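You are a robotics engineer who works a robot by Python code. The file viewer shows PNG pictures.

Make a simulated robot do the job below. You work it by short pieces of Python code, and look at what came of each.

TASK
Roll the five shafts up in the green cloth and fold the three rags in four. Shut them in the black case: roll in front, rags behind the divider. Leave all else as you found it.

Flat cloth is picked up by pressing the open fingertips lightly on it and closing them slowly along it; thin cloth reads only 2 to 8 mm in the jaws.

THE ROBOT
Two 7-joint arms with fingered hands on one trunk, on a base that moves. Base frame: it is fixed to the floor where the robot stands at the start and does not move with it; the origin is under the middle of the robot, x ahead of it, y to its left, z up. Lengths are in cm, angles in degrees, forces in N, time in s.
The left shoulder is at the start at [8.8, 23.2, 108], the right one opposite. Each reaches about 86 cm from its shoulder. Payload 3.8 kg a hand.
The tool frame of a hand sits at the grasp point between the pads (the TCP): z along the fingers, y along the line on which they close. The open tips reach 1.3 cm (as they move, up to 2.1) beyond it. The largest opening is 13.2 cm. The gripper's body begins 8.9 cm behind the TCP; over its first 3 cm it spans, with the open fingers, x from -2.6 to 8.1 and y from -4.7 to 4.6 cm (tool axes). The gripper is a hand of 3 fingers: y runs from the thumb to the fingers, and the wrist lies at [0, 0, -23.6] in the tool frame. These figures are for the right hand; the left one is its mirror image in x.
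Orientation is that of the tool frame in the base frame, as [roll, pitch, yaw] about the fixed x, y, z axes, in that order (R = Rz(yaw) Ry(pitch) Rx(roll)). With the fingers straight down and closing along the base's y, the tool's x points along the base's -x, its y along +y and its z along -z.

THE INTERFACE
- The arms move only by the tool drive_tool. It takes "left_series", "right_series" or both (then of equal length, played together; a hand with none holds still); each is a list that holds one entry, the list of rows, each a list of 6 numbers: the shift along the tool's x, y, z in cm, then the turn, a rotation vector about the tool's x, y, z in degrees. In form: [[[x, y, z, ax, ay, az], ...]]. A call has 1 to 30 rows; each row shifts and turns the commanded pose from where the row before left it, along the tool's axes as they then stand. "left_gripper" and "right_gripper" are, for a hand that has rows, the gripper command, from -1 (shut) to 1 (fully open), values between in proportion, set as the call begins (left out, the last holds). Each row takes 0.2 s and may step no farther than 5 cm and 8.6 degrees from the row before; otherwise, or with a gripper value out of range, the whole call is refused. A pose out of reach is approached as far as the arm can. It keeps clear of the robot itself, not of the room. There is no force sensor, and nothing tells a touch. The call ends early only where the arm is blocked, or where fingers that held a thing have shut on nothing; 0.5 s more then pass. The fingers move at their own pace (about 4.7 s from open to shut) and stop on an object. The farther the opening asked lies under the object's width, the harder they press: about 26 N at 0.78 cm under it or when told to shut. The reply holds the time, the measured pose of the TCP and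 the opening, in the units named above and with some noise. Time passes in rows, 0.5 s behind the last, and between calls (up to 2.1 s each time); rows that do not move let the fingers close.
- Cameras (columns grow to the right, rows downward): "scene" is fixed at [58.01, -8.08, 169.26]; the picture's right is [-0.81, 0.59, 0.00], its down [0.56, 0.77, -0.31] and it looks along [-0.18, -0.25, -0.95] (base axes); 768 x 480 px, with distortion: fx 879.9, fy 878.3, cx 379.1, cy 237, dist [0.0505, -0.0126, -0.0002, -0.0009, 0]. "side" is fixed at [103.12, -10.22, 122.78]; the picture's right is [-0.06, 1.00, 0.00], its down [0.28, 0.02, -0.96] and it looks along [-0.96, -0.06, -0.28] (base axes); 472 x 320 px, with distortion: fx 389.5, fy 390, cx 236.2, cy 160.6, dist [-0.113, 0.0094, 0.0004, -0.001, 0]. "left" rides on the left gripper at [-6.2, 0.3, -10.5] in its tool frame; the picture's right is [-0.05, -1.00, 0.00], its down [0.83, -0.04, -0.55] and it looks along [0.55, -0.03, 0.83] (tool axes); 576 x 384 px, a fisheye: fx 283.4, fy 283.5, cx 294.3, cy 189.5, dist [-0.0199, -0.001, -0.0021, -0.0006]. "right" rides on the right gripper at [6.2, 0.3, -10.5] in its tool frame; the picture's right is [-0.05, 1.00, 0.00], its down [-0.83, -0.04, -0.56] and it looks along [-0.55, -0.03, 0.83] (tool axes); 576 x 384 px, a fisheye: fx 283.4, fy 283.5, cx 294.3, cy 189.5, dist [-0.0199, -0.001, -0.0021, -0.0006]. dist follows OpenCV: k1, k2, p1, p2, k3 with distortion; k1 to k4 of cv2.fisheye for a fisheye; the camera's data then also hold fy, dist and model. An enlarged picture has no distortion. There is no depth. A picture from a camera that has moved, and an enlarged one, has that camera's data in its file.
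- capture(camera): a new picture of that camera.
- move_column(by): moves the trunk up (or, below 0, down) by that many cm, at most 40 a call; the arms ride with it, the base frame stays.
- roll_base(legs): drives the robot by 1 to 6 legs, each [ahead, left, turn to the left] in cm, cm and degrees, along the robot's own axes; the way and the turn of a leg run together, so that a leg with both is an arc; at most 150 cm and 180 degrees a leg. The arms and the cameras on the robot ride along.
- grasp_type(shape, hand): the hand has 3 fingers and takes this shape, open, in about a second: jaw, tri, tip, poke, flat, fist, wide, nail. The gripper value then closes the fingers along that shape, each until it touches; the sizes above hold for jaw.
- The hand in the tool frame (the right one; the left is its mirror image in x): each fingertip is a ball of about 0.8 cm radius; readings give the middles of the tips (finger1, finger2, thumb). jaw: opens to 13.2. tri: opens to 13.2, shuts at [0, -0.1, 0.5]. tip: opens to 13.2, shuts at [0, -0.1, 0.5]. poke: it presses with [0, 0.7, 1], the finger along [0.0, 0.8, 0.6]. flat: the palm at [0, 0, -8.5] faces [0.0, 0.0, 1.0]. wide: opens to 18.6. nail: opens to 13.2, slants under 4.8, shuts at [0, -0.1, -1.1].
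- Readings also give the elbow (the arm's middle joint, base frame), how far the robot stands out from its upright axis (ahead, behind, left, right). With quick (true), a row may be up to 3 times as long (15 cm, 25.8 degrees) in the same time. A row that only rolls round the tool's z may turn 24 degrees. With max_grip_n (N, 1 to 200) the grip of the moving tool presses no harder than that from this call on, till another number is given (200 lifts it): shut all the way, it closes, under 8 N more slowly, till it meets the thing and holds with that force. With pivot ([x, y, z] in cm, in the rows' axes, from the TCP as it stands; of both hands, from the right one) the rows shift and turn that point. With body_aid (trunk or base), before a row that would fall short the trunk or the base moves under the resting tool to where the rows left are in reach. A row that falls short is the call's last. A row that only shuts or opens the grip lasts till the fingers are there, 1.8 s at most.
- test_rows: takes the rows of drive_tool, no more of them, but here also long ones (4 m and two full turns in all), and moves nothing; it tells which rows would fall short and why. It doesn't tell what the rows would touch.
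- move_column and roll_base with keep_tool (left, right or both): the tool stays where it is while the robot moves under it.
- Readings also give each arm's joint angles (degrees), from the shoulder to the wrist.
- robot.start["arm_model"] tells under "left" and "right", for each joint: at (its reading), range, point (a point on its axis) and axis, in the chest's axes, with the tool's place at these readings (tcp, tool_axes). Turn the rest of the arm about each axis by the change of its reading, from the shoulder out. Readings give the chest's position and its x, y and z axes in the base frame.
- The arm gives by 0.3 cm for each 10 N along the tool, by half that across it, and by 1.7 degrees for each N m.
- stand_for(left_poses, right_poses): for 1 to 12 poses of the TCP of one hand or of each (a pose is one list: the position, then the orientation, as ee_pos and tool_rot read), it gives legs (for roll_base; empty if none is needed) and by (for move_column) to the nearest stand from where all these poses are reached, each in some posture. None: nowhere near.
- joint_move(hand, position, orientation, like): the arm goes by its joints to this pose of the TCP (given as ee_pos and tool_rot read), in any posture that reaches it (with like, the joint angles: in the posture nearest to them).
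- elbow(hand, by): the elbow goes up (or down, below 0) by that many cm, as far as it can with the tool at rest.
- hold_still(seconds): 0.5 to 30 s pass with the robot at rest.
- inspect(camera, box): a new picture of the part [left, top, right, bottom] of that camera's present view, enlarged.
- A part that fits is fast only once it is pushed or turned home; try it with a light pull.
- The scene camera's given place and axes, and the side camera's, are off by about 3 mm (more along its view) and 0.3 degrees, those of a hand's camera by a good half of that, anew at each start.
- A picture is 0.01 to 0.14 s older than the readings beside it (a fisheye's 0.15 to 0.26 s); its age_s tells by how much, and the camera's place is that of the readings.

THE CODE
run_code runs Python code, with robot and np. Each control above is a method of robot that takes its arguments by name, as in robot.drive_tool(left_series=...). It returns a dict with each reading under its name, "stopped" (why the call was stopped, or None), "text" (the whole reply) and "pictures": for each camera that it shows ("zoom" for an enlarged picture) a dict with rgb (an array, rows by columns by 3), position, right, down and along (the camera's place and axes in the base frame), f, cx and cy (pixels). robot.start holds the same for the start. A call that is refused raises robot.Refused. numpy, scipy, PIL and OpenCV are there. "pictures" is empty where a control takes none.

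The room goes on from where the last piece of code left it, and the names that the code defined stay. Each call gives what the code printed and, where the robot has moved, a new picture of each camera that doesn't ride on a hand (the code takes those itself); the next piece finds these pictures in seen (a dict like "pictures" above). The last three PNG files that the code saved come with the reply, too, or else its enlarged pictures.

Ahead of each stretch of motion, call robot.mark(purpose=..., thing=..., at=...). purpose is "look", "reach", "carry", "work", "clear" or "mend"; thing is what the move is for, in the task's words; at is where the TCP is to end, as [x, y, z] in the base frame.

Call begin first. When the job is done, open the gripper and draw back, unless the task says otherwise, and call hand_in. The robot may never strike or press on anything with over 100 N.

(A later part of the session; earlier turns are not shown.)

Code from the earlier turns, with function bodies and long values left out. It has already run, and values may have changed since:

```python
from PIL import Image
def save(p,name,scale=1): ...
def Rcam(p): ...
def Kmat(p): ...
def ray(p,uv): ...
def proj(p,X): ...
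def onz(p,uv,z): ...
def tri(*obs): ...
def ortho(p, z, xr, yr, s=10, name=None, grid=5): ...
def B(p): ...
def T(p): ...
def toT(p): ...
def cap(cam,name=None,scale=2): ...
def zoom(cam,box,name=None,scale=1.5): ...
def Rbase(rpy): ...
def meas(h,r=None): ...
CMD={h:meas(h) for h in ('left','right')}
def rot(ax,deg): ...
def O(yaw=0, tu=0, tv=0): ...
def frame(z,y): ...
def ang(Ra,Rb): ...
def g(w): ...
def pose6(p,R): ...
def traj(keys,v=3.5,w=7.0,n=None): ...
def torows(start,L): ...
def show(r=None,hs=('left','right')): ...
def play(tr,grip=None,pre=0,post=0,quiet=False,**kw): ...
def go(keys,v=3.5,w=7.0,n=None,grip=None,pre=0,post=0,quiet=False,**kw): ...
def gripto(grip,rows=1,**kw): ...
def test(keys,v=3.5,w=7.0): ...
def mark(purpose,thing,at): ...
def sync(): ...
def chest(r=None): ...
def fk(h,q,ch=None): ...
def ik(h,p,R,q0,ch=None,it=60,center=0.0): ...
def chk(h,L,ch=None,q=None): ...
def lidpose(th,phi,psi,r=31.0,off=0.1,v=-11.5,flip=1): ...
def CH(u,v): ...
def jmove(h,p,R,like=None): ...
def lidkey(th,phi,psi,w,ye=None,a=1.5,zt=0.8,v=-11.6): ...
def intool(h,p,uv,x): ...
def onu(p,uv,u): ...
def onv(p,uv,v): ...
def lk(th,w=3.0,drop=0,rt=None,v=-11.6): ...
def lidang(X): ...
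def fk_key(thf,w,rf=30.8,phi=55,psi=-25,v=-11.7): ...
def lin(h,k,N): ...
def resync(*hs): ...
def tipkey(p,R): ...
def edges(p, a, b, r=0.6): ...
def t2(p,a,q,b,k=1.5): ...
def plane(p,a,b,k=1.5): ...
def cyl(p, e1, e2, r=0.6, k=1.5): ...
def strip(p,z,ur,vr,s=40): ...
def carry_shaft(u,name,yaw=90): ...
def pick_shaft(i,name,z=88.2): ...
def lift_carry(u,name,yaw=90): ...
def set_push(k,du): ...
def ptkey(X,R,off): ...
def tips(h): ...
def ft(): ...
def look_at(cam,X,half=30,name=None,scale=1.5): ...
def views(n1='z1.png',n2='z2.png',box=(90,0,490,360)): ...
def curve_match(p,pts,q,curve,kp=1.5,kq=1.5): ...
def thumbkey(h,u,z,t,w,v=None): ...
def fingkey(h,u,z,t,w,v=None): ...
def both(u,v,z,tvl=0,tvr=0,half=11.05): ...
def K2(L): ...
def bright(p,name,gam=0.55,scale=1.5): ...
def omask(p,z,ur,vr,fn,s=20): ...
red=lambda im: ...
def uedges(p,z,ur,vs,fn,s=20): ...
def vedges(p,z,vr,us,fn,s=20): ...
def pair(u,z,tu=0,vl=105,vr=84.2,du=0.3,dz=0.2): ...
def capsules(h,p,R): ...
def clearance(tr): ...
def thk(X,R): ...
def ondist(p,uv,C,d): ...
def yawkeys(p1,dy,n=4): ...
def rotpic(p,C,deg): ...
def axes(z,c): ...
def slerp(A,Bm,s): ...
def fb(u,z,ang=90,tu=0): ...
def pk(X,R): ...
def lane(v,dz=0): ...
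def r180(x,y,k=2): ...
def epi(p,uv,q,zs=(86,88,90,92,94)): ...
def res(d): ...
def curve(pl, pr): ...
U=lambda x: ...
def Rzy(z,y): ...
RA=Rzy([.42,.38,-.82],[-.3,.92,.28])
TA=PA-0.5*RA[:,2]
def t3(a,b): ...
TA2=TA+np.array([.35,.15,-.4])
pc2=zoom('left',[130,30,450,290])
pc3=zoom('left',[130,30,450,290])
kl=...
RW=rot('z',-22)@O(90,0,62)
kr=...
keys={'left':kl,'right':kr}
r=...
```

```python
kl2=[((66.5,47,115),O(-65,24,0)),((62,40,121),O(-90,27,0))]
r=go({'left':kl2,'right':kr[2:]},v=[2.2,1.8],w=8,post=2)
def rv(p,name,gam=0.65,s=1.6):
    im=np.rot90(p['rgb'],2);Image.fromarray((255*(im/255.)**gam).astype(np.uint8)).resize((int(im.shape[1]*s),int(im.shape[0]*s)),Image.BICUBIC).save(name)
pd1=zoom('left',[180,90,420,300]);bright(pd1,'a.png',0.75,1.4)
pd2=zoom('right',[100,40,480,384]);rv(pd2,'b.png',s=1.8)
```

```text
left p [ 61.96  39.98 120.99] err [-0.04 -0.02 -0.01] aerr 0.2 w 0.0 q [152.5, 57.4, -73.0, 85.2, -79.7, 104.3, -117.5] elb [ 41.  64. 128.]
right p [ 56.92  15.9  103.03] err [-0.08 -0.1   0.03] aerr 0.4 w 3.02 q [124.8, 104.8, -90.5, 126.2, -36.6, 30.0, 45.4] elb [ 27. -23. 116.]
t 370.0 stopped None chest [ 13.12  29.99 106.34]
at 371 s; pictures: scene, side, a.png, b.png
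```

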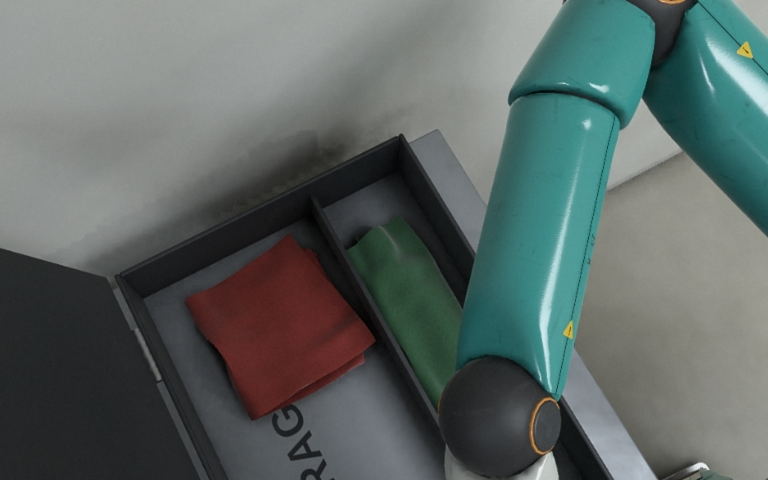

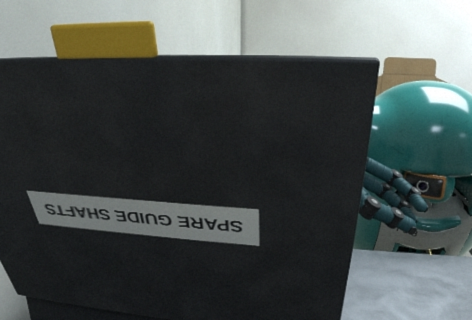

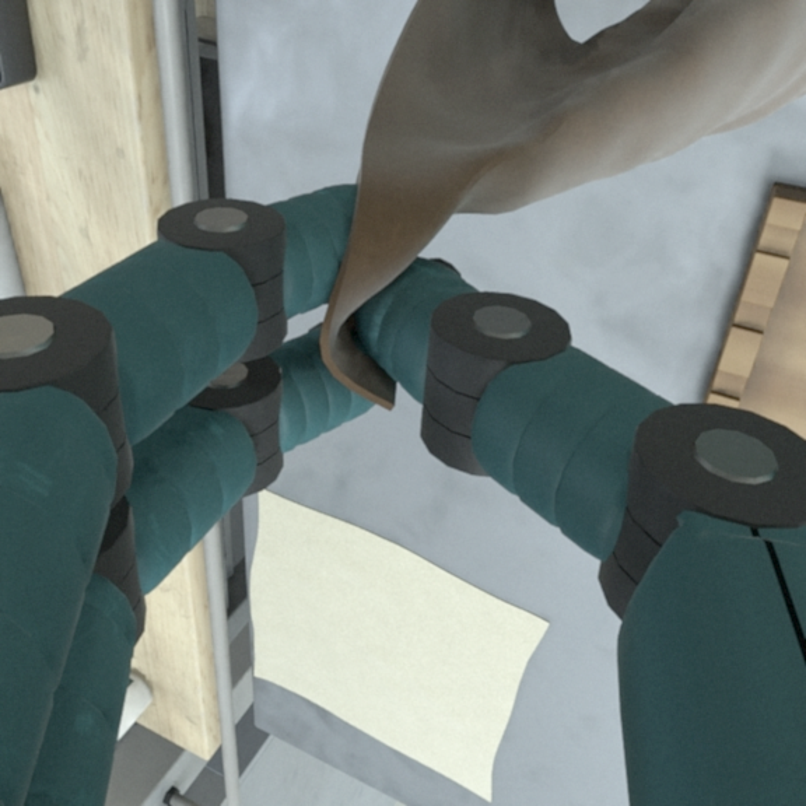

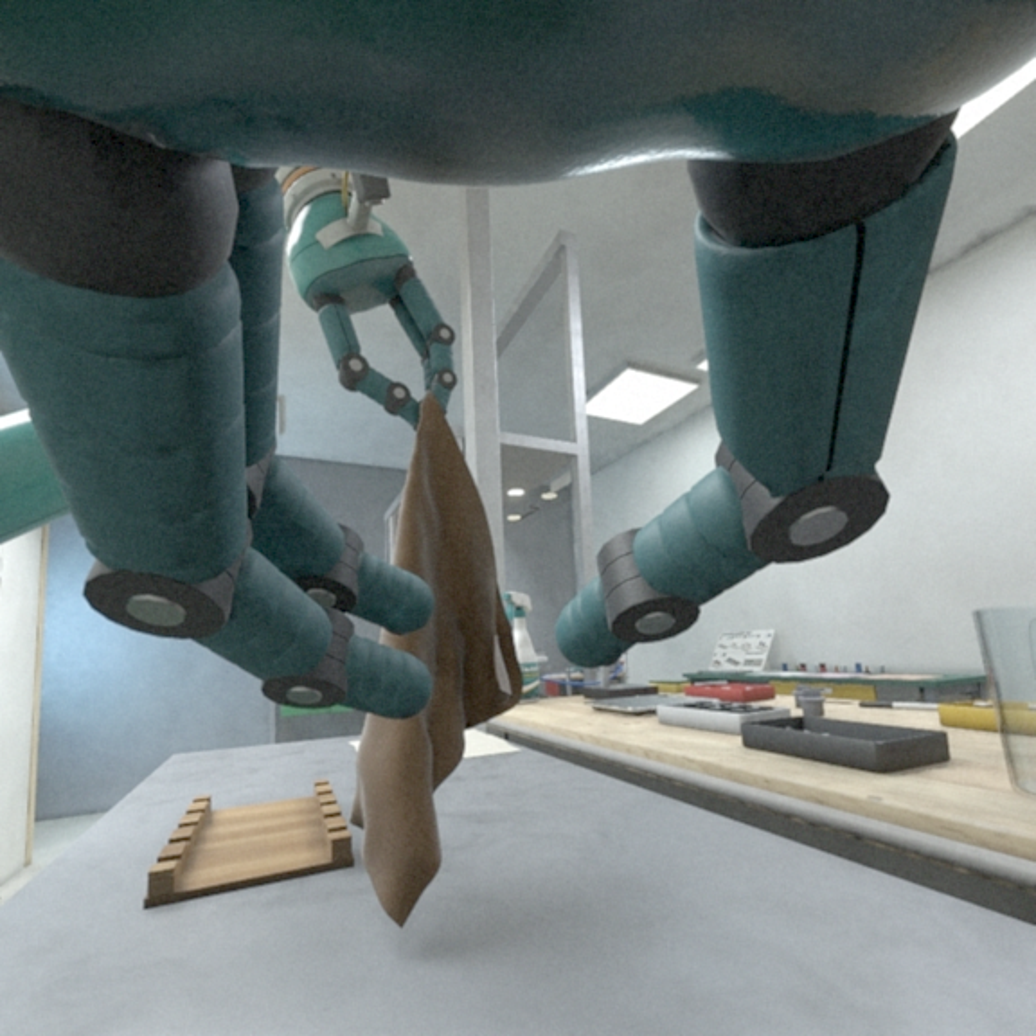

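```python
pe2=look_at('right',(63,38,100),75);rv(pe2,'b.png',0.6,1.9)
pe1=look_at('left',(63,37,100),70);bright(pe1,'a.png',0.7,1.8)
print(pe1['position'],pe2['position'])
```

```text
[ 57.5   33.78 130.37] [ 52.     4.73 102.59]
at 374 s; pictures: b.png, a.png
```

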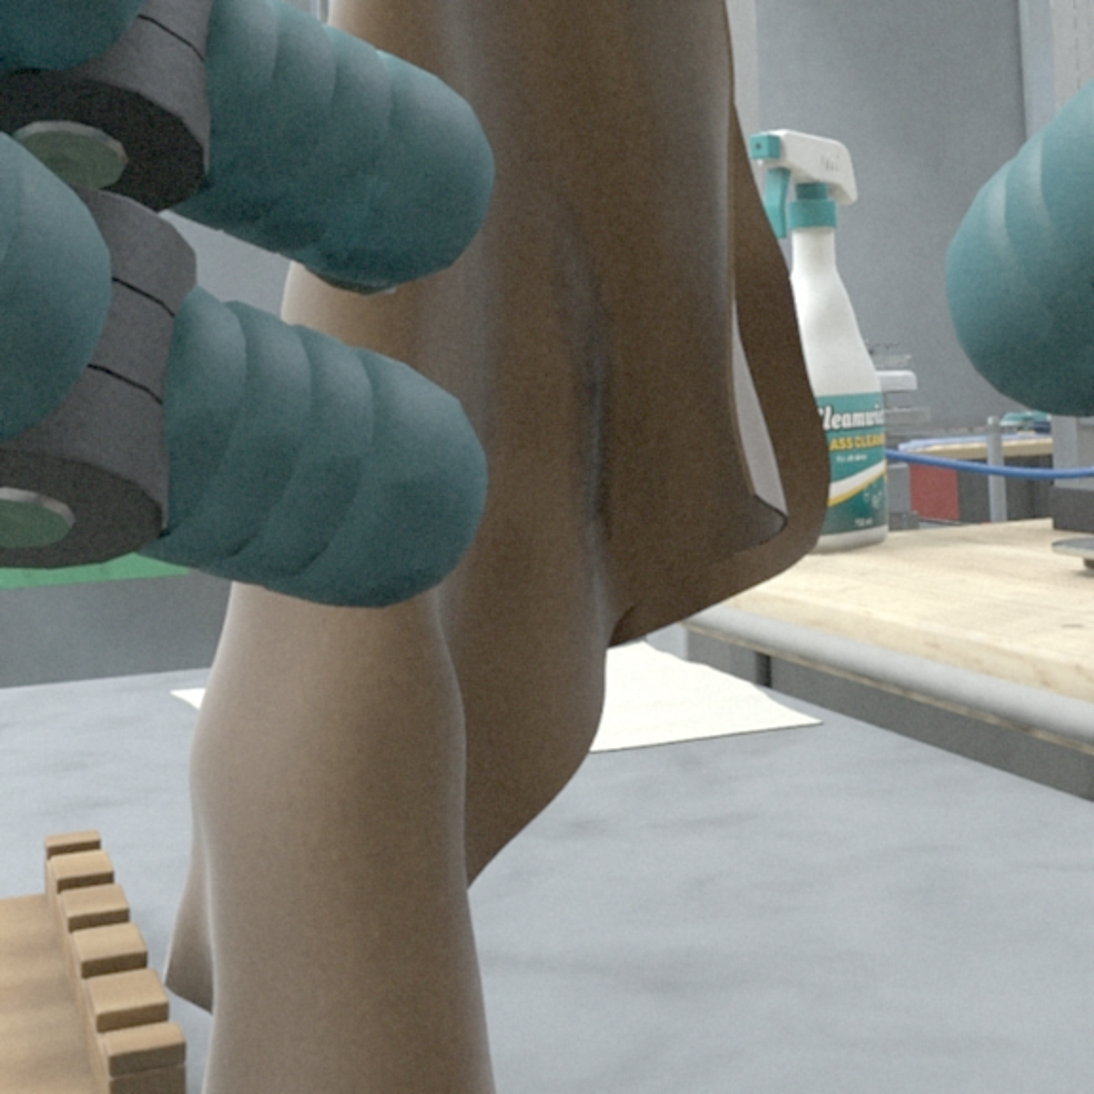

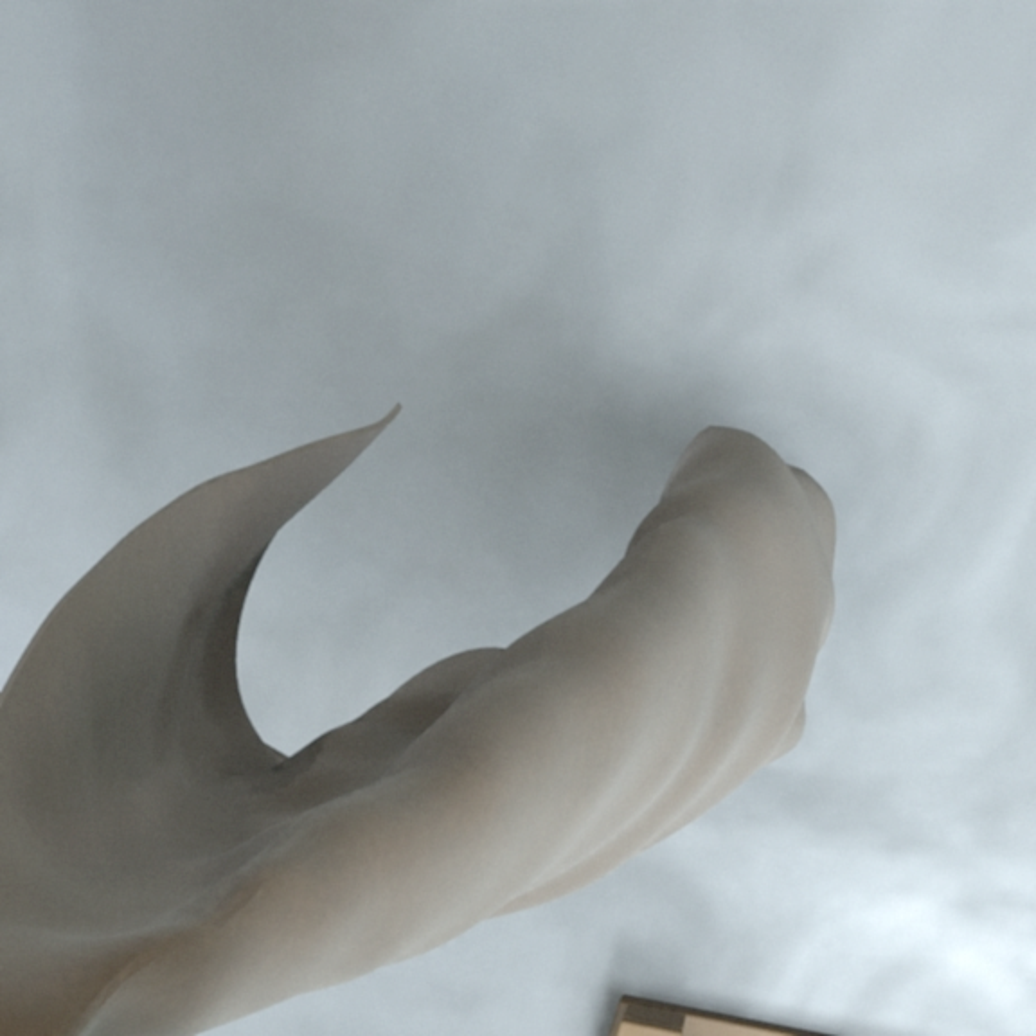

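```python
def curve2(p,kp,pl,q,kq,pr,flip=True):
    pr=np.array(pr,float);S=np.concatenate([np.linspace(a,b,40) for a,b in zip(pr[:-1],pr[1:])]);out=[]
    for a in pl:
        best=min(((tri((p,(a[0]/kp,a[1]/kp)),(q,r180(b[0],b[1],kq) if flip else (b[0]/kq,b[1]/kq)))) for b in S),key=lambda t:t[1][0])
        print(a,best);out.append(best[0])
    return np.array(out)
print('B',tri((pe1,(400/1.8,403/1.8)),(pe2,r180(755,493,1.9))))
print('edge BA');E1=curve2(pe1,1.8,[(400,403),(375,424),(300,447),(210,480),(130,535),(60,605)],pe2,1.9,[(755,493),(738,430),(730,330),(733,200),(730,50),(722,0)])
print('edge BC');E2=curve2(pe1,1.8,[(400,403),(360,455),(320,495),(280,530)],pe2,1.9,[(755,493),(786,515),(784,530),(735,555),(680,585),(630,615)])
print('scene/side',proj(cap('side'),(66,34,98)))
```

```text
B (array([ 64.42,  33.67, 100.17]), [0.42, 0.42])
edge BA
(400, 403) (array([ 64.3 ,  33.67, 100.69]), [0.41, 0.41])
(375, 424) (array([ 64.55,  34.04, 100.73]), [0.31, 0.31])
(300, 447) (array([ 64.91,  34.52, 102.92]), [0.0, 0.0])
(210, 480) (array([ 65.26,  34.93, 106.36]), [0.0, 0.0])
(130, 535) (array([ 65.49,  35.54, 108.86]), [0.0, 0.0])
(60, 605) (array([ 66.09,  36.53, 109.28]), [0.18, 0.18])
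edge BC
(400, 403) (array([64.25, 33.83, 99.11]), [0.01, 0.01])
(360, 455) (array([64.8 , 34.67, 99.09]), [0.0, 0.0])
(320, 495) (array([65.4 , 35.36, 99.12]), [0.0, 0.0])
(280, 530) (array([66.04, 35.99, 99.19]), [0.0, 0.0])
scene/side [[581.56 302.  ]]
at 375 s; pictures: none, as the robot has not moved
```

```python
pf2=look_at('right',(63,38,100),75);pf1=look_at('left',(63,37,100),70)
Image.fromarray(np.hstack([np.rot90(pf2['rgb'],2),pf1['rgb']])).save('a.png')
for z in (104,100,95,90): print(z,[onz(pe1,(a/1.8,b/1.8),z).round(1) for a,b in ((720,428),(835,510),(640,530),(500,650))])
PB=np.array([65.4,35.1,101.4]);RB=rot('z',-22)@O(90,0,78);TB=PB-.5*RB[:,2];preB=TB-5.5*RB[:,2]
print(RB.round(2),preB);chk('right',[(preB,RB),(TB,RB)])
```

```text
104 [array([ 58.7,  33.9, 104. ]), array([ 56.9,  34.7, 104. ]), array([ 59.3,  35.2, 104. ]), array([ 60.9,  37. , 104. ])]
100 [array([ 58.8,  33.9, 100. ]), array([ 56.8,  34.9, 100. ]), array([ 59.6,  35.4, 100. ]), array([ 61.4,  37.5, 100. ])]
95 [array([59.1, 33.9, 95. ]), array([56.7, 35.1, 95. ]), array([60. , 35.7, 95. ]), array([62. , 38.1, 95. ])]
90 [array([59.3, 33.9, 90. ]), array([56.6, 35.2, 90. ]), array([60.3, 35.9, 90. ]), array([62.7, 38.7, 90. ])]
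[[-0.08 -0.93  0.37]
 [-0.19  0.37  0.91]
 [-0.98  0.   -0.21]] [ 63.2   29.66 102.65]
right [ 63.2   29.66 102.65] [111.  79. -81. 119. -35.   4.  40.] e 0.0 elb [ 39. -17. 112.]
right [ 65.22  34.65 101.5 ] [117.  69. -88. 113. -34.  -1.  41.] e 0.0 elb [ 43. -13. 113.]
at 375 s; pictures: a.png
```

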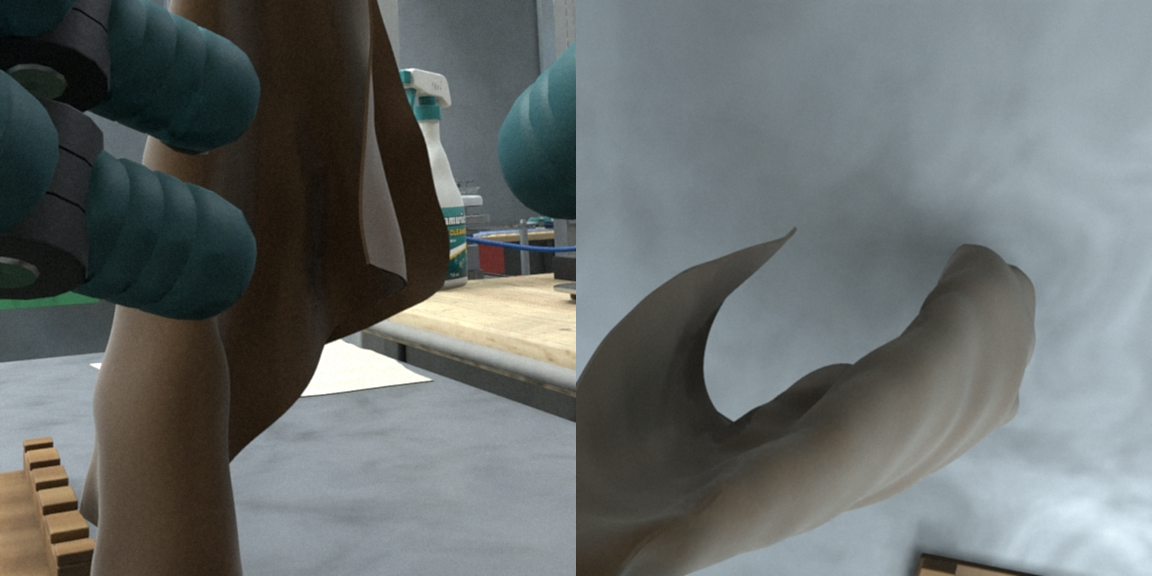

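```python
RB=rot('z',-20)@O(90,0,73);TB=PB-.5*RB[:,2];preB=TB-6*RB[:,2]
keys={'right':[(preB,RB)]};r=test(keys,2.5)
if 'every row' in r['text']:
    mark('reach','brown rag',TB)
    r=go(keys,v=2.5,grip={'right':3.6},post=1)
    pg2=look_at('right',(65,35,101),85);rv(pg2,'b.png',0.6,1.6)
    pg1=look_at('left',(63,35,100),70);bright(pg1,'a.png',0.7,1.6)
```

```text
6 rows: every row is in reach
right fingertips at the last pose, as now bent (base frame): [[64.5, 21.9, 102.0], [64.8, 22.5, 104.3], [68.8, 20.0, 103.2]]
right p [ 63.21  29.2  103.28] err [-0.06 -0.06 -0.02] aerr 0.3 w 3.56 q [120.8, 79.6, -89.2, 116.7, -30.9, 9.9, 39.8] elb [ 39. -17. 115.]
t 376.5 stopped None chest [ 13.09  29.95 106.42]
at 377 s; pictures: scene, side, b.png, a.png
```

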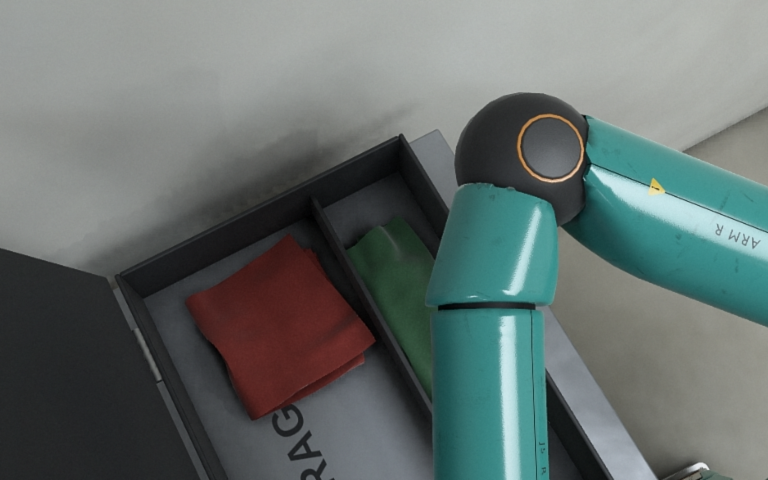

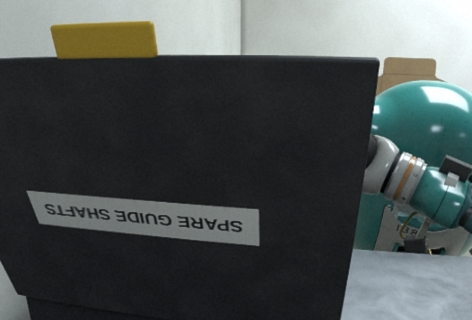

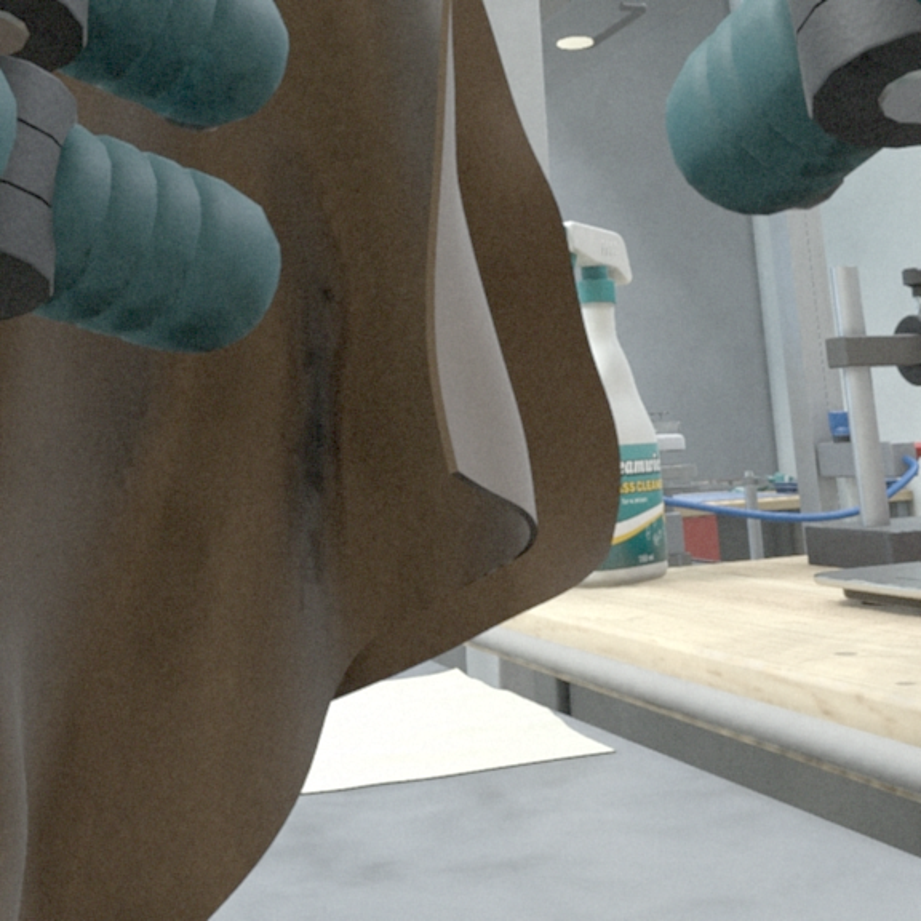

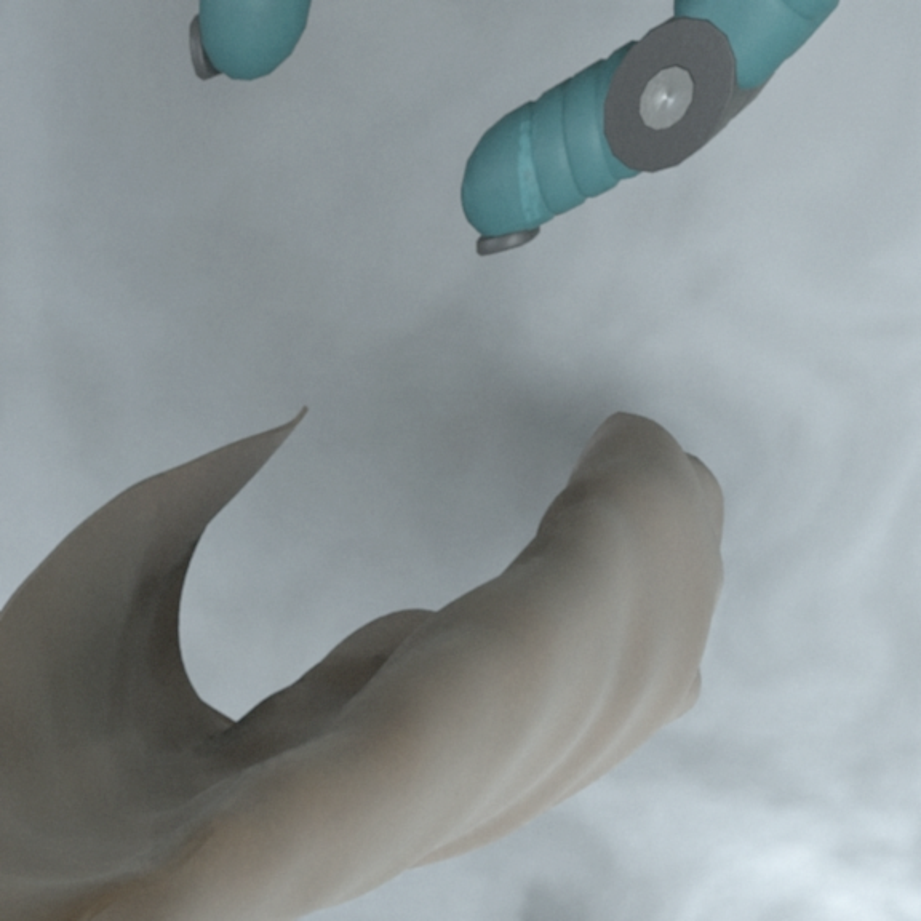

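```python
print('B',tri((pg1,(306/1.6,407/1.6)),(pg2,r180(456,473,1.6))))
print('edge BA');E1=curve2(pg1,1.6,[(285,426),(210,452),(130,486)],pg2,1.6,[(456,473),(437,390),(432,280),(440,130),(447,0)])
print('edge BC');E2=curve2(pg1,1.6,[(265,462),(210,520),(190,560)],pg2,1.6,[(456,473),(500,497),(530,515),(533,545),(490,572)])
p0,R0=meas('right') if callable(meas) else None
for t in ([-1.2,2.58,.5],[1.2,2.58,.5],[0,-2.66,.4]): X=p0+R0@np.array(t);print(X.round(1),proj(pg1,X)[0]*1.6,(575.5-proj(pg2,X)[0])*1.6)
```

```text
B (array([ 64.48,  33.94, 100.14]), [0.06, 0.06])
edge BA
(285, 426) (array([ 64.3 ,  34.22, 102.55]), [0.0, 0.0])
(210, 452) (array([ 64.72,  34.61, 105.64]), [0.0, 0.0])
(130, 486) (array([ 65.34,  35.25, 106.84]), [0.3, 0.3])
edge BC
(265, 462) (array([65.24, 34.9 , 99.85]), [0.0, 0.0])
(210, 520) (array([66.27, 36.05, 99.47]), [0.02, 0.02])
(190, 560) (array([66.59, 36.85, 99.43]), [0.02, 0.02])
[ 61.1  30.9 104.3] [517.1  176.27] [229.54  61.5 ]
[ 60.8  30.2 102. ] [561.27 143.83] [214.32 282.98]
[ 65.8  28.6 103.2] [252.66   4.44] [766.74 136.26]
at 377 s; pictures: none, as the robot has not moved
```

```python
PB=np.array([65.4,35.45,101.4]);TB=PB-.5*RB[:,2]
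mark('reach','brown rag',TB)
r=go({'right':[(TB,RB)]},v=1.4)
r=gripto({'right':0},rows=8,max_grip_n=6)
ph2=look_at('right',PB,85);rv(ph2,'b.png',0.6,1.3)
ph1=look_at('left',(63,35,100),70);bright(ph1,'a.png',0.7,1.3)
```

```text
right p [ 65.15  34.97 101.48] err [-0.08 -0.03 -0.07] aerr 0.3 w 3.56 q [124.2, 68.3, -94.4, 110.8, -31.6, 3.7, 41.6] elb [ 43. -12. 115.]
t 378.0 stopped None chest [ 13.1   29.97 106.42]
right p [ 65.15  34.97 101.48] err [-0.08 -0.03 -0.07] aerr 0.3 w 0.0 q [124.2, 68.3, -94.5, 110.9, -31.6, 3.7, 41.6] elb [ 43. -12. 115.]
t 380.7 stopped None chest [ 13.1   29.97 106.42]
at 382 s; pictures: scene, side, b.png, a.png
```

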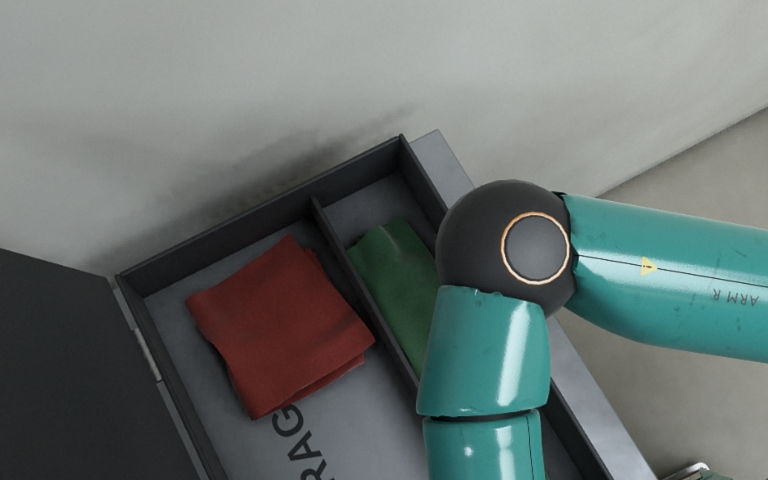

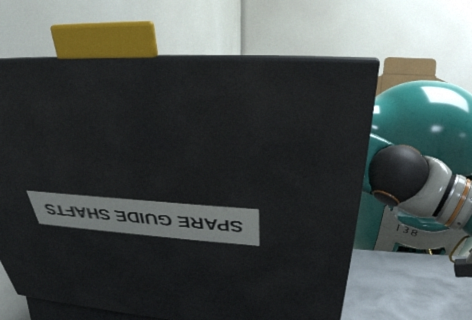

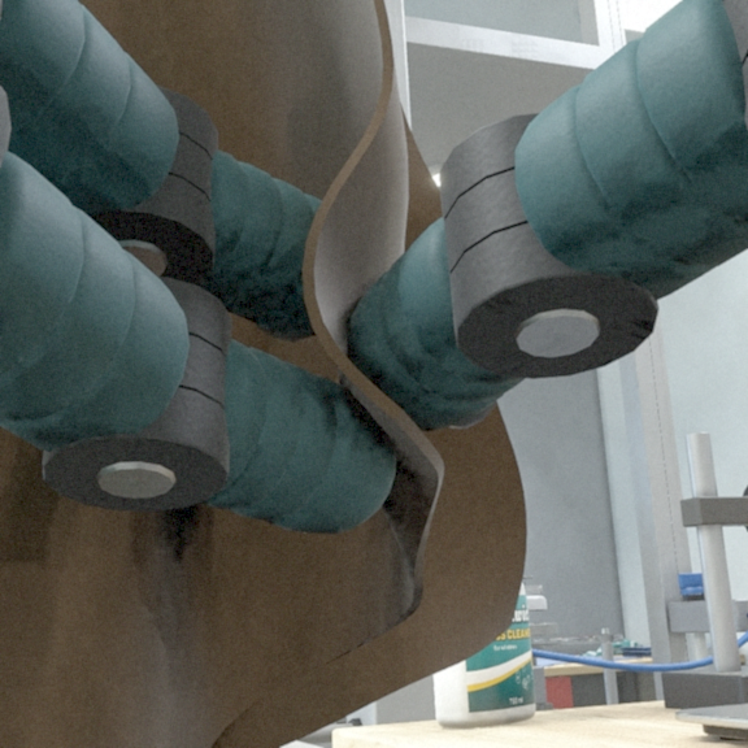

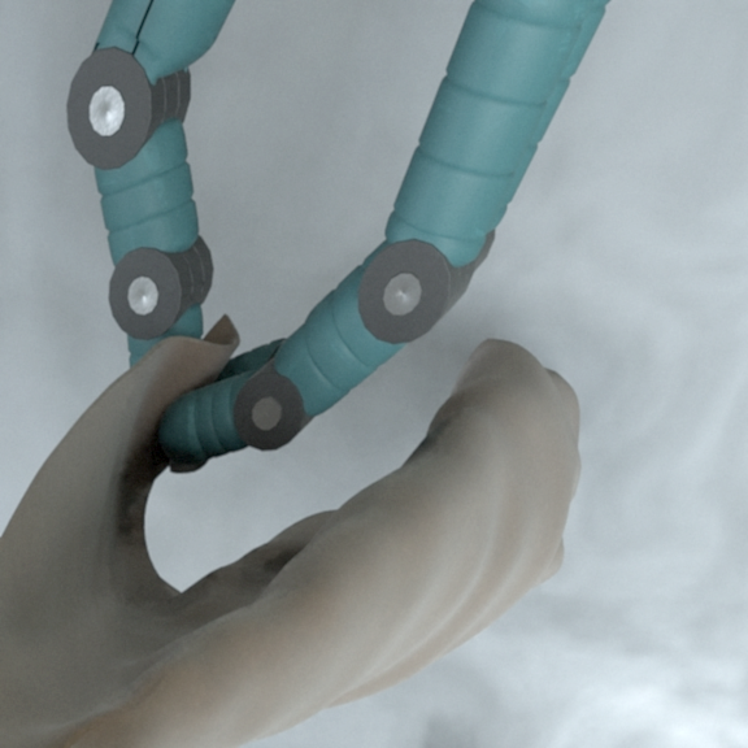

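```python
def pp(h): p,R=CMD[h];return p+.5*R[:,2]
print(pp('left'),pp('right'),np.linalg.norm(pp('left')-pp('right')))
def dirv(th,du): t=np.radians(th);return U([du,-np.sin(t),-np.cos(t)])
KL=[];KR=[]
for A_,th,du,L,Rl,Rr in (((62.2,40.3,120.6),35,.12,20,O(-90,26,0),rot('z',-14)@O(90,3,58)),
                       ((62.5,40.6,119),60,.06,20.1,O(-90,23,-2),rot('z',-7)@O(90,10,38)),
                       ((63.5,41,116),80,.02,20.2,O(-90,20,-5),O(90,15,19)),
                       ((65,41,113.5),90,0,20.3,O(-90,18,-7),O(90,18,9))):
    A_=np.array(A_);KL.append(pk(A_,Rl));KR.append(pk(A_+L*dirv(th,du),Rr))
keys={'left':KL,'right':KR};chk('left',KL);chk('right',KR);print(clearance(traj(keys,2,6)))
r=test(keys,2,6)
if 'every row' in r['text']:
    mark('work','brown rag',KR[-1][0])
    r=go(keys,v=2,w=6,post=2)
    pi1=zoom('left',[60,0,520,300]);bright(pi1,'a.png',0.7,1.5)
    pi2=zoom('right',[60,0,520,300]);bright(pi2,'b.png',0.6,1.5)
```

```text
[ 62.23  40.   120.55] [ 65.4   35.45 101.4 ] 19.941544685073776
left [ 61.98  40.3  121.05] [ 153.   58.  -75.   84.  -78.  104. -119.] e 0.0 elb [ 40.  64. 128.]
left [ 62.3   40.62 119.46] [ 151.   59.  -74.   84.  -76.  102. -120.] e 0.0 elb [ 41.  65. 127.]
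left [ 63.33  41.04 116.47] [ 147.   61.  -74.   85.  -75.   99. -121.] e 0.0 elb [ 41.  66. 125.]
left [ 64.85  41.06 113.97] [ 143.   61.  -74.   84.  -75.   96. -123.] e 0.0 elb [ 42.  67. 124.]
right [ 64.47  28.5  104.6 ] [117.  74. -72. 105. -56.  39.  62.] e 0.0 elb [ 41. -15. 114.]
right [ 63.6   22.93 109.36] [123.  72. -61.  97. -64.  72.  62.] e 0.0 elb [ 42. -13. 117.]
right [ 63.78  20.95 112.95] [137.  65. -69.  88. -68.  89.  58.] e 0.0 elb [ 43.  -9. 122.]
right [ 64.85  20.62 113.97] [143.  60. -74.  85. -73.  94.  58.] e 0.0 elb [ 43.  -6. 124.]
[14.1 14.6 15.1 15.4 15.4 14.7 13.7 12.8 11.8 10.9 10.   9.   8.3]
13 rows: every row is in reach
left fingertips at the last pose, as now bent (base frame): [[69.9, 30.9, 113.5], [70.4, 33.3, 113.3], [69.1, 32.2, 113.2]]
right fingertips at the last pose, as now bent (base frame): [[66.5, 10.9, 113.0], [66.6, 13.3, 113.4], [67.8, 11.9, 113.7]]
left p [ 64.83  41.   113.95] err [-0.01 -0.06 -0.02] aerr 0.1 w 0.0 q [141.8, 60.5, -71.9, 84.3, -75.5, 97.5, -122.4] elb [ 43.  66. 124.]
right p [ 64.7   20.54 114.01] err [-0.15 -0.08  0.04] aerr 0.2 w 0.0 q [154.8, 61.5, -92.7, 84.7, -64.1, 85.6, 55.2] elb [ 40.  -6. 128.]
t 387.5 stopped None chest [ 13.08  29.95 106.42]
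at 388 s; pictures: scene, side, a.png, b.png
```

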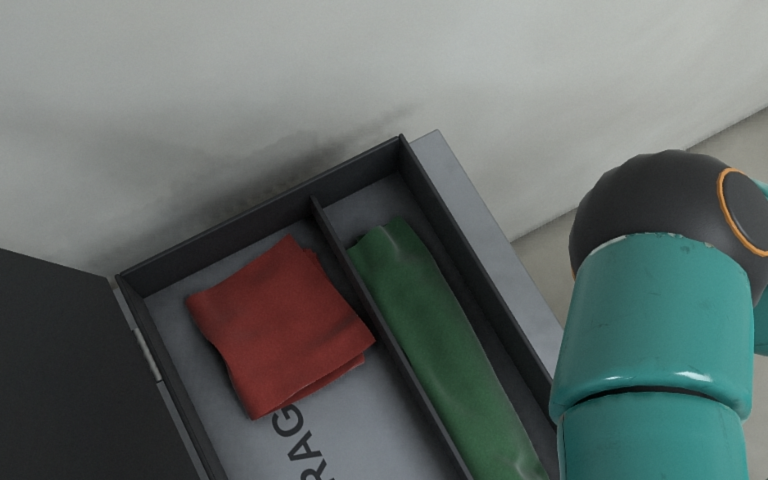

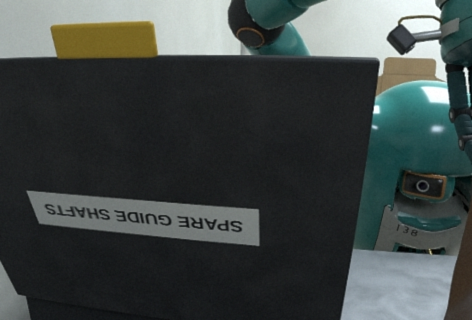

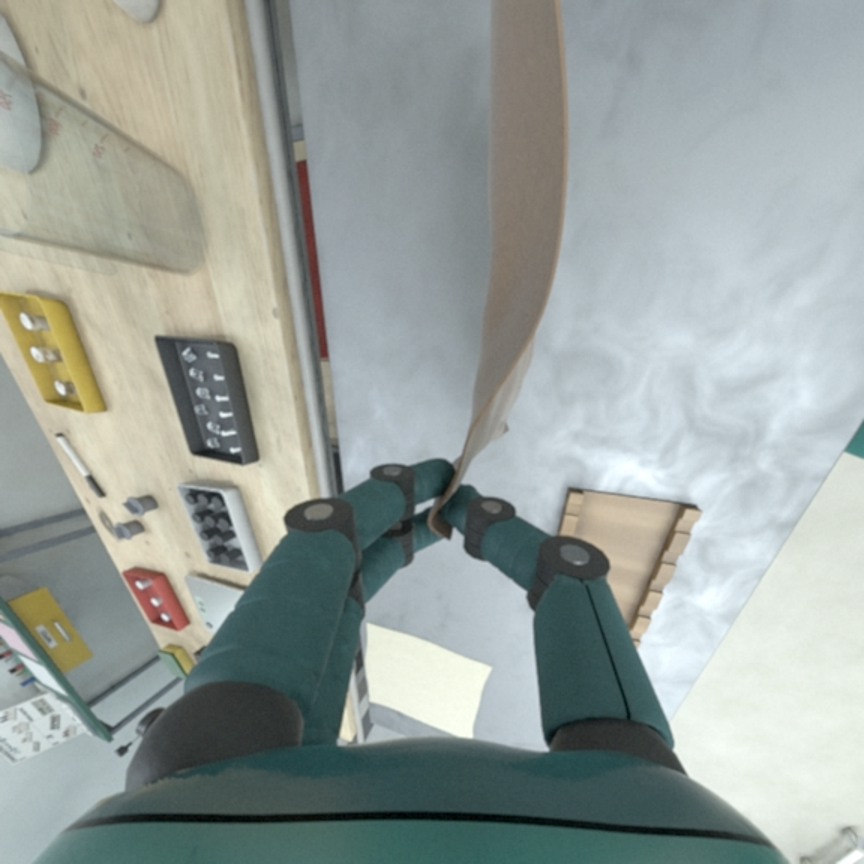

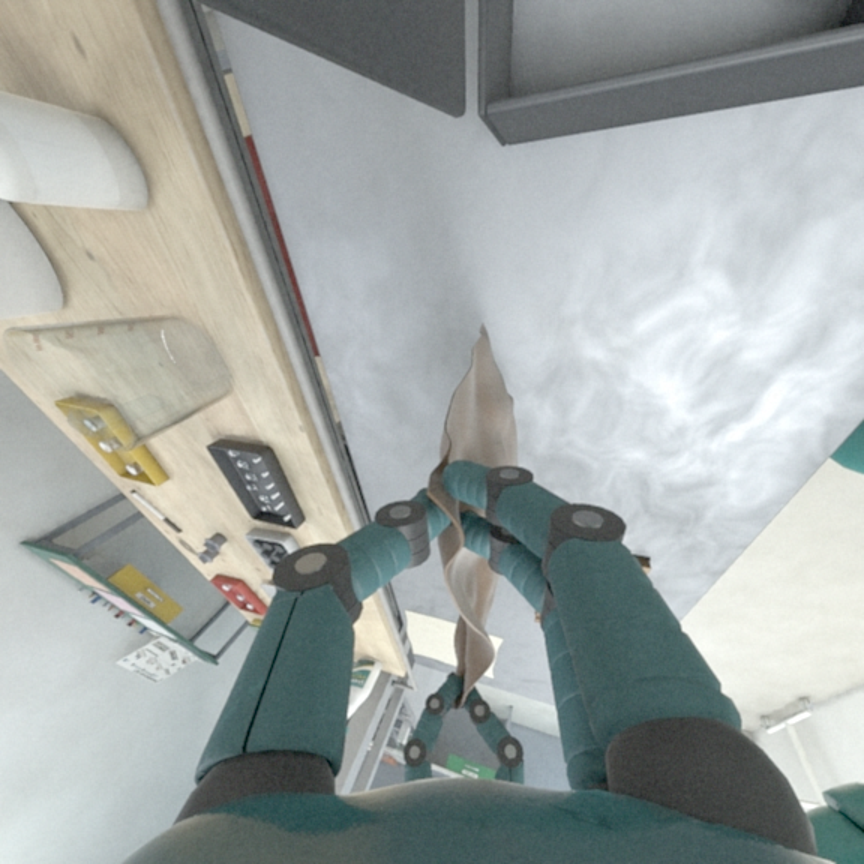

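```python
pj1=cap('left');pj2=zoom('right',[230,100,360,300]);bright(pj2,'b.png',0.6,1.7)
pj3=zoom('side',[420,150,472,320]);bright(pj3,'c.png',0.6,1.2)
print(pi1['position'],pi2['position'])
for uv in ((565,120),(555,260),(530,340),(490,400)): print('top edge',[onz(pi1,(uv[0]/1.5,uv[1]/1.5),z).round(1) for z in (114.5,113,112)])
print('D',[onz(pi1,(507/1.5,427/1.5),z).round(1) for z in (92,90,88)])
print('C',[onz(pi2,(483/1.5,323/1.5),z).round(1) for z in (92,90,88)])
bright(pj1,'a.png',0.7,2)
```

```text
[ 61.72  36.2  124.57] [ 61.48  12.83 122.9 ]
top edge [array([ 62.5,  31. , 114.5]), array([ 62.6,  30.2, 113. ]), array([ 62.7,  29.7, 112. ])]
top edge [array([ 62.2,  33.4, 114.5]), array([ 62.3,  32.9, 113. ]), array([ 62.4,  32.7, 112. ])]
top edge [array([ 62.6,  35.1, 114.5]), array([ 62.7,  34.9, 113. ]), array([ 62.8,  34.8, 112. ])]
top edge [array([ 63.5,  36.7, 114.5]), array([ 63.8,  36.8, 113. ]), array([ 64. ,  36.8, 112. ])]
D [array([65.4, 40.3, 92. ]), array([65.7, 40.6, 90. ]), array([65.9, 40.8, 88. ])]
C [array([68.3, 17.4, 92. ]), array([68.7, 17.7, 90. ]), array([69.1, 18. , 88. ])]
at 391 s; pictures: b.png, c.png, a.png
```

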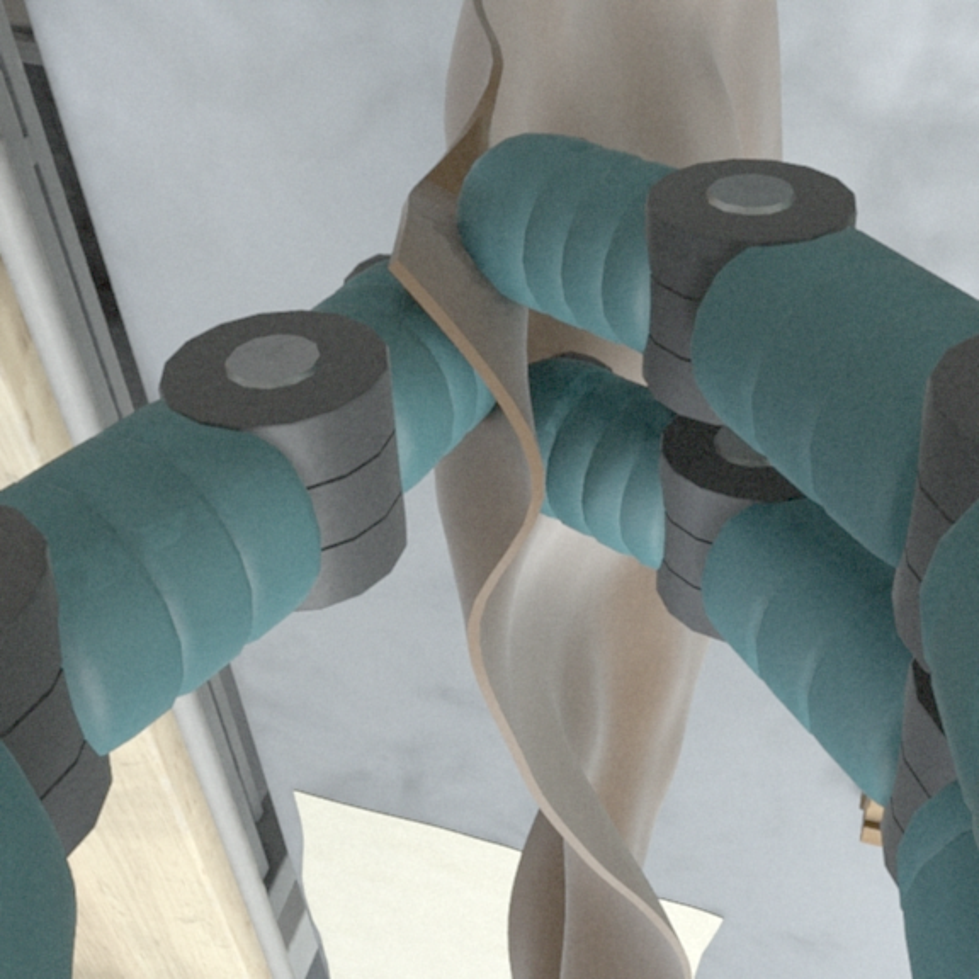

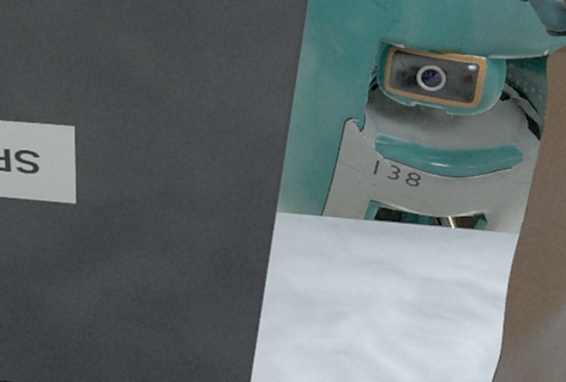

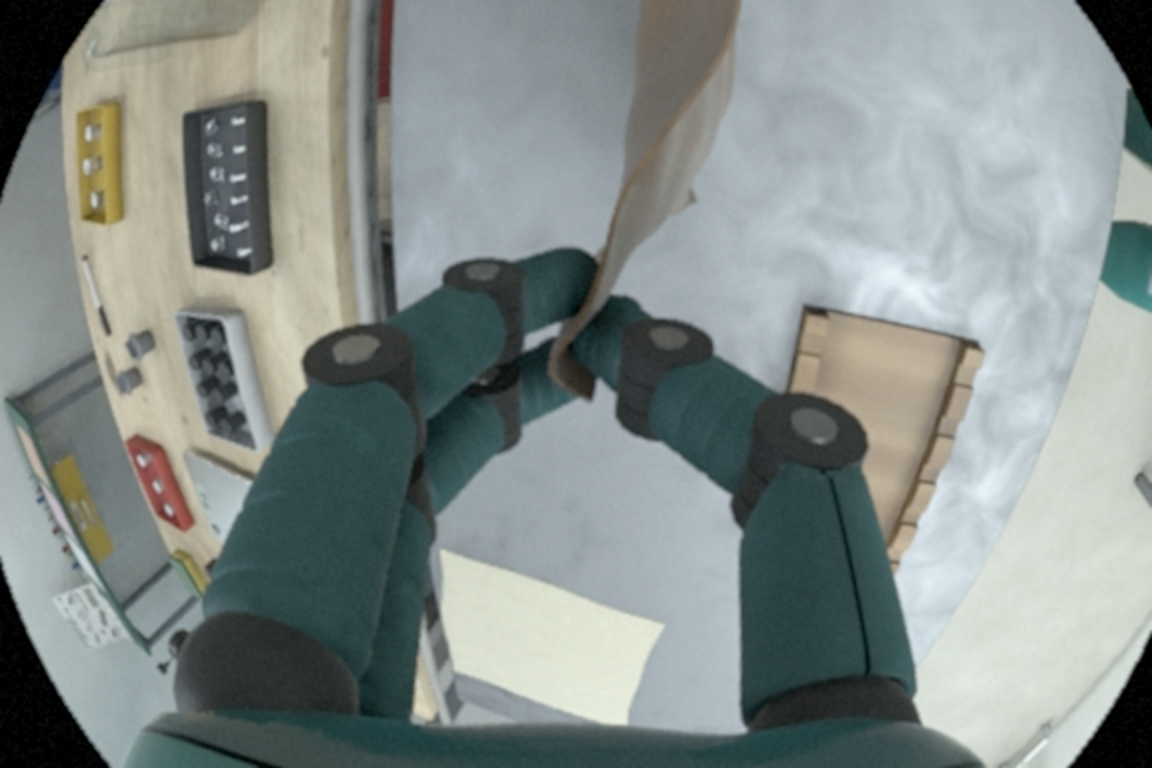

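```python
def pairB(u,z,tu,vl=41.3,vr=20.3,dz=0.15,du=0.1):
    return pk(np.array([u,vl,z]),O(-90,tu,-6)),pk(np.array([u+du,vr,z+dz]),O(90,tu,8))
L1=[pairB(63.5,111.3,21),pairB(60,107.5,23),pairB(55,102.5,22),pairB(49.5,97.3,15),pairB(46,94.8,6)]
L2=[pairB(47.5,95.5,-3),pairB(52,95.3,-12),pairB(57,92.8,-20),pairB(60.5,90,-25),pairB(62,88.5,-27)]
keys=K2(L1);k2=K2(L1+L2);chk('left',k2['left']);chk('right',k2['right']);print(clearance(traj(k2,2,6)))
r=test(k2,2,6)
```

```text
left [ 63.32  41.35 111.76] [ 141.   64.  -73.   95.  -78.   94. -117.] e 0.0 elb [ 42.  68. 123.]
left [ 59.81  41.35 107.96] [ 137.   69.  -71.  109.  -80.   91. -108.] e 0.0 elb [ 41.  71. 122.]
left [ 54.81  41.35 102.96] [133.  72. -69. 124. -81.  88. -98.] e 0.0 elb [ 40.  73. 120.]
left [49.37 41.35 97.78] [128.  73. -70. 133. -79.  85. -91.] e 0.0 elb [ 40.  74. 118.]
left [45.95 41.35 95.29] [126.  73. -70. 134. -73.  84. -90.] e 0.0 elb [ 41.  74. 117.]
left [47.53 41.35 96.  ] [126.  71. -73. 123. -65.  87. -99.] e 0.0 elb [ 42.  73. 117.]
left [52.1  41.35 95.79] [ 127.   66.  -79.  106.  -59.   91. -111.] e 0.0 elb [ 43.  70. 117.]
left [57.17 41.35 93.27] [ 125.   58.  -84.   87.  -56.   95. -123.] e 0.0 elb [ 46.  67. 115.]
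left [60.71 41.35 90.45] [ 123.   50.  -88.   71.  -54.   99. -132.] e 0.0 elb [ 48.  63. 113.]
left [62.23 41.35 88.94] [ 121.   46.  -89.   62.  -54.  101. -136.] e 0.0 elb [ 49.  61. 112.]
right [ 63.42  20.23 111.91] [141.  64. -73.  94. -77.  92.  64.] e 0.0 elb [ 42.  -8. 123.]
right [ 59.91  20.23 108.11] [137.  68. -70. 109. -80.  89.  73.] e 0.0 elb [ 42. -10. 122.]
right [ 54.91  20.23 103.11] [133.  71. -69. 123. -81.  86.  83.] e 0.0 elb [ 41. -12. 120.]
right [49.47 20.23 97.93] [129.  72. -70. 132. -79.  84.  91.] e 0.0 elb [ 41. -13. 118.]
right [46.05 20.23 95.44] [126.  72. -70. 134. -73.  82.  91.] e 0.0 elb [ 42. -13. 118.]
right [47.63 20.23 96.14] [127.  70. -74. 123. -64.  84.  82.] e 0.0 elb [ 42. -12. 118.]
right [52.2  20.23 95.93] [128.  65. -80. 106. -58.  88.  70.] e 0.0 elb [ 44. -10. 117.]
right [57.27 20.23 93.42] [127.  57. -88.  87. -53.  91.  57.] e 0.0 elb [ 46.  -6. 116.]
right [60.81 20.23 90.6 ] [126.  50. -93.  71. -49.  95.  48.] e 0.0 elb [ 48.  -3. 114.]
right [62.32 20.23 89.09] [124.  46. -95.  62. -48.  97.  43.] e 0.0 elb [ 49.  -1. 113.]
[8.5 8.5 8.5 8.6 8.6 8.6 8.6 8.6 8.6 8.6 8.6 8.6 8.6 8.6 8.6 8.6 8.6 8.6 8.6 8.6 8.6 8.6 8.6 8.6]
24 rows: every row is in reach
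left fingertips at the last pose, as now bent (base frame): [[66.9, 31.6, 88.2], [67.2, 34.0, 88.1], [66.2, 33.0, 88.8]]
right fingertips at the last pose, as now bent (base frame): [[63.4, 10.9, 88.5], [63.8, 13.3, 89.0], [64.7, 11.9, 88.3]]
at 394 s; pictures: scene, side
```

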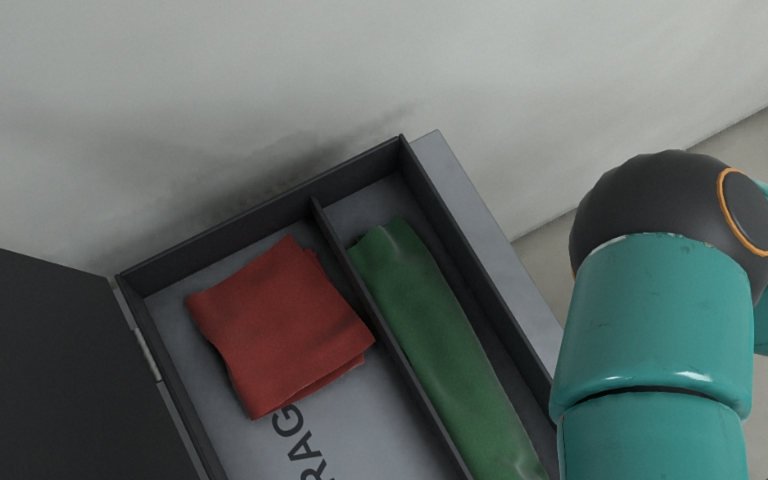

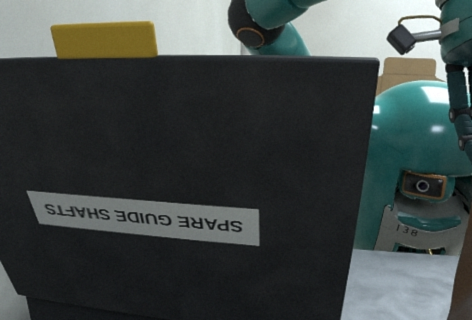

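```python
mark('work','brown rag',L1[-1][1][0])
r=go(K2(L1),v=[1.6,2,2,1.8,1.4],w=6,post=1)
pk1=cap('left');pk2=cap('right')
i1=ortho(pk1,86,(38,78),(10,50),14);i2=ortho(pk2,86.4,(38,78),(10,50),14)
Image.fromarray(np.hstack([i1,i2])).save('a.png');bright(pk2,'b.png',0.7,2)
```

```text
left p [45.9  41.29 95.28] err [-0.05 -0.06 -0.01] aerr 0.1 w 0.0 q [129.5, 73.4, -74.5, 134.1, -72.0, 82.0, -90.3] elb [ 40.  74. 119.]
right p [45.93 20.16 95.45] err [-0.12 -0.07  0.01] aerr 0.2 w 0.0 q [144.2, 73.6, -91.8, 134.0, -68.9, 71.1, 87.5] elb [ 39. -12. 123.]
t 397.6 stopped None chest [ 13.1   29.97 106.44]
at 398 s; pictures: scene, side, a.png, b.png
```

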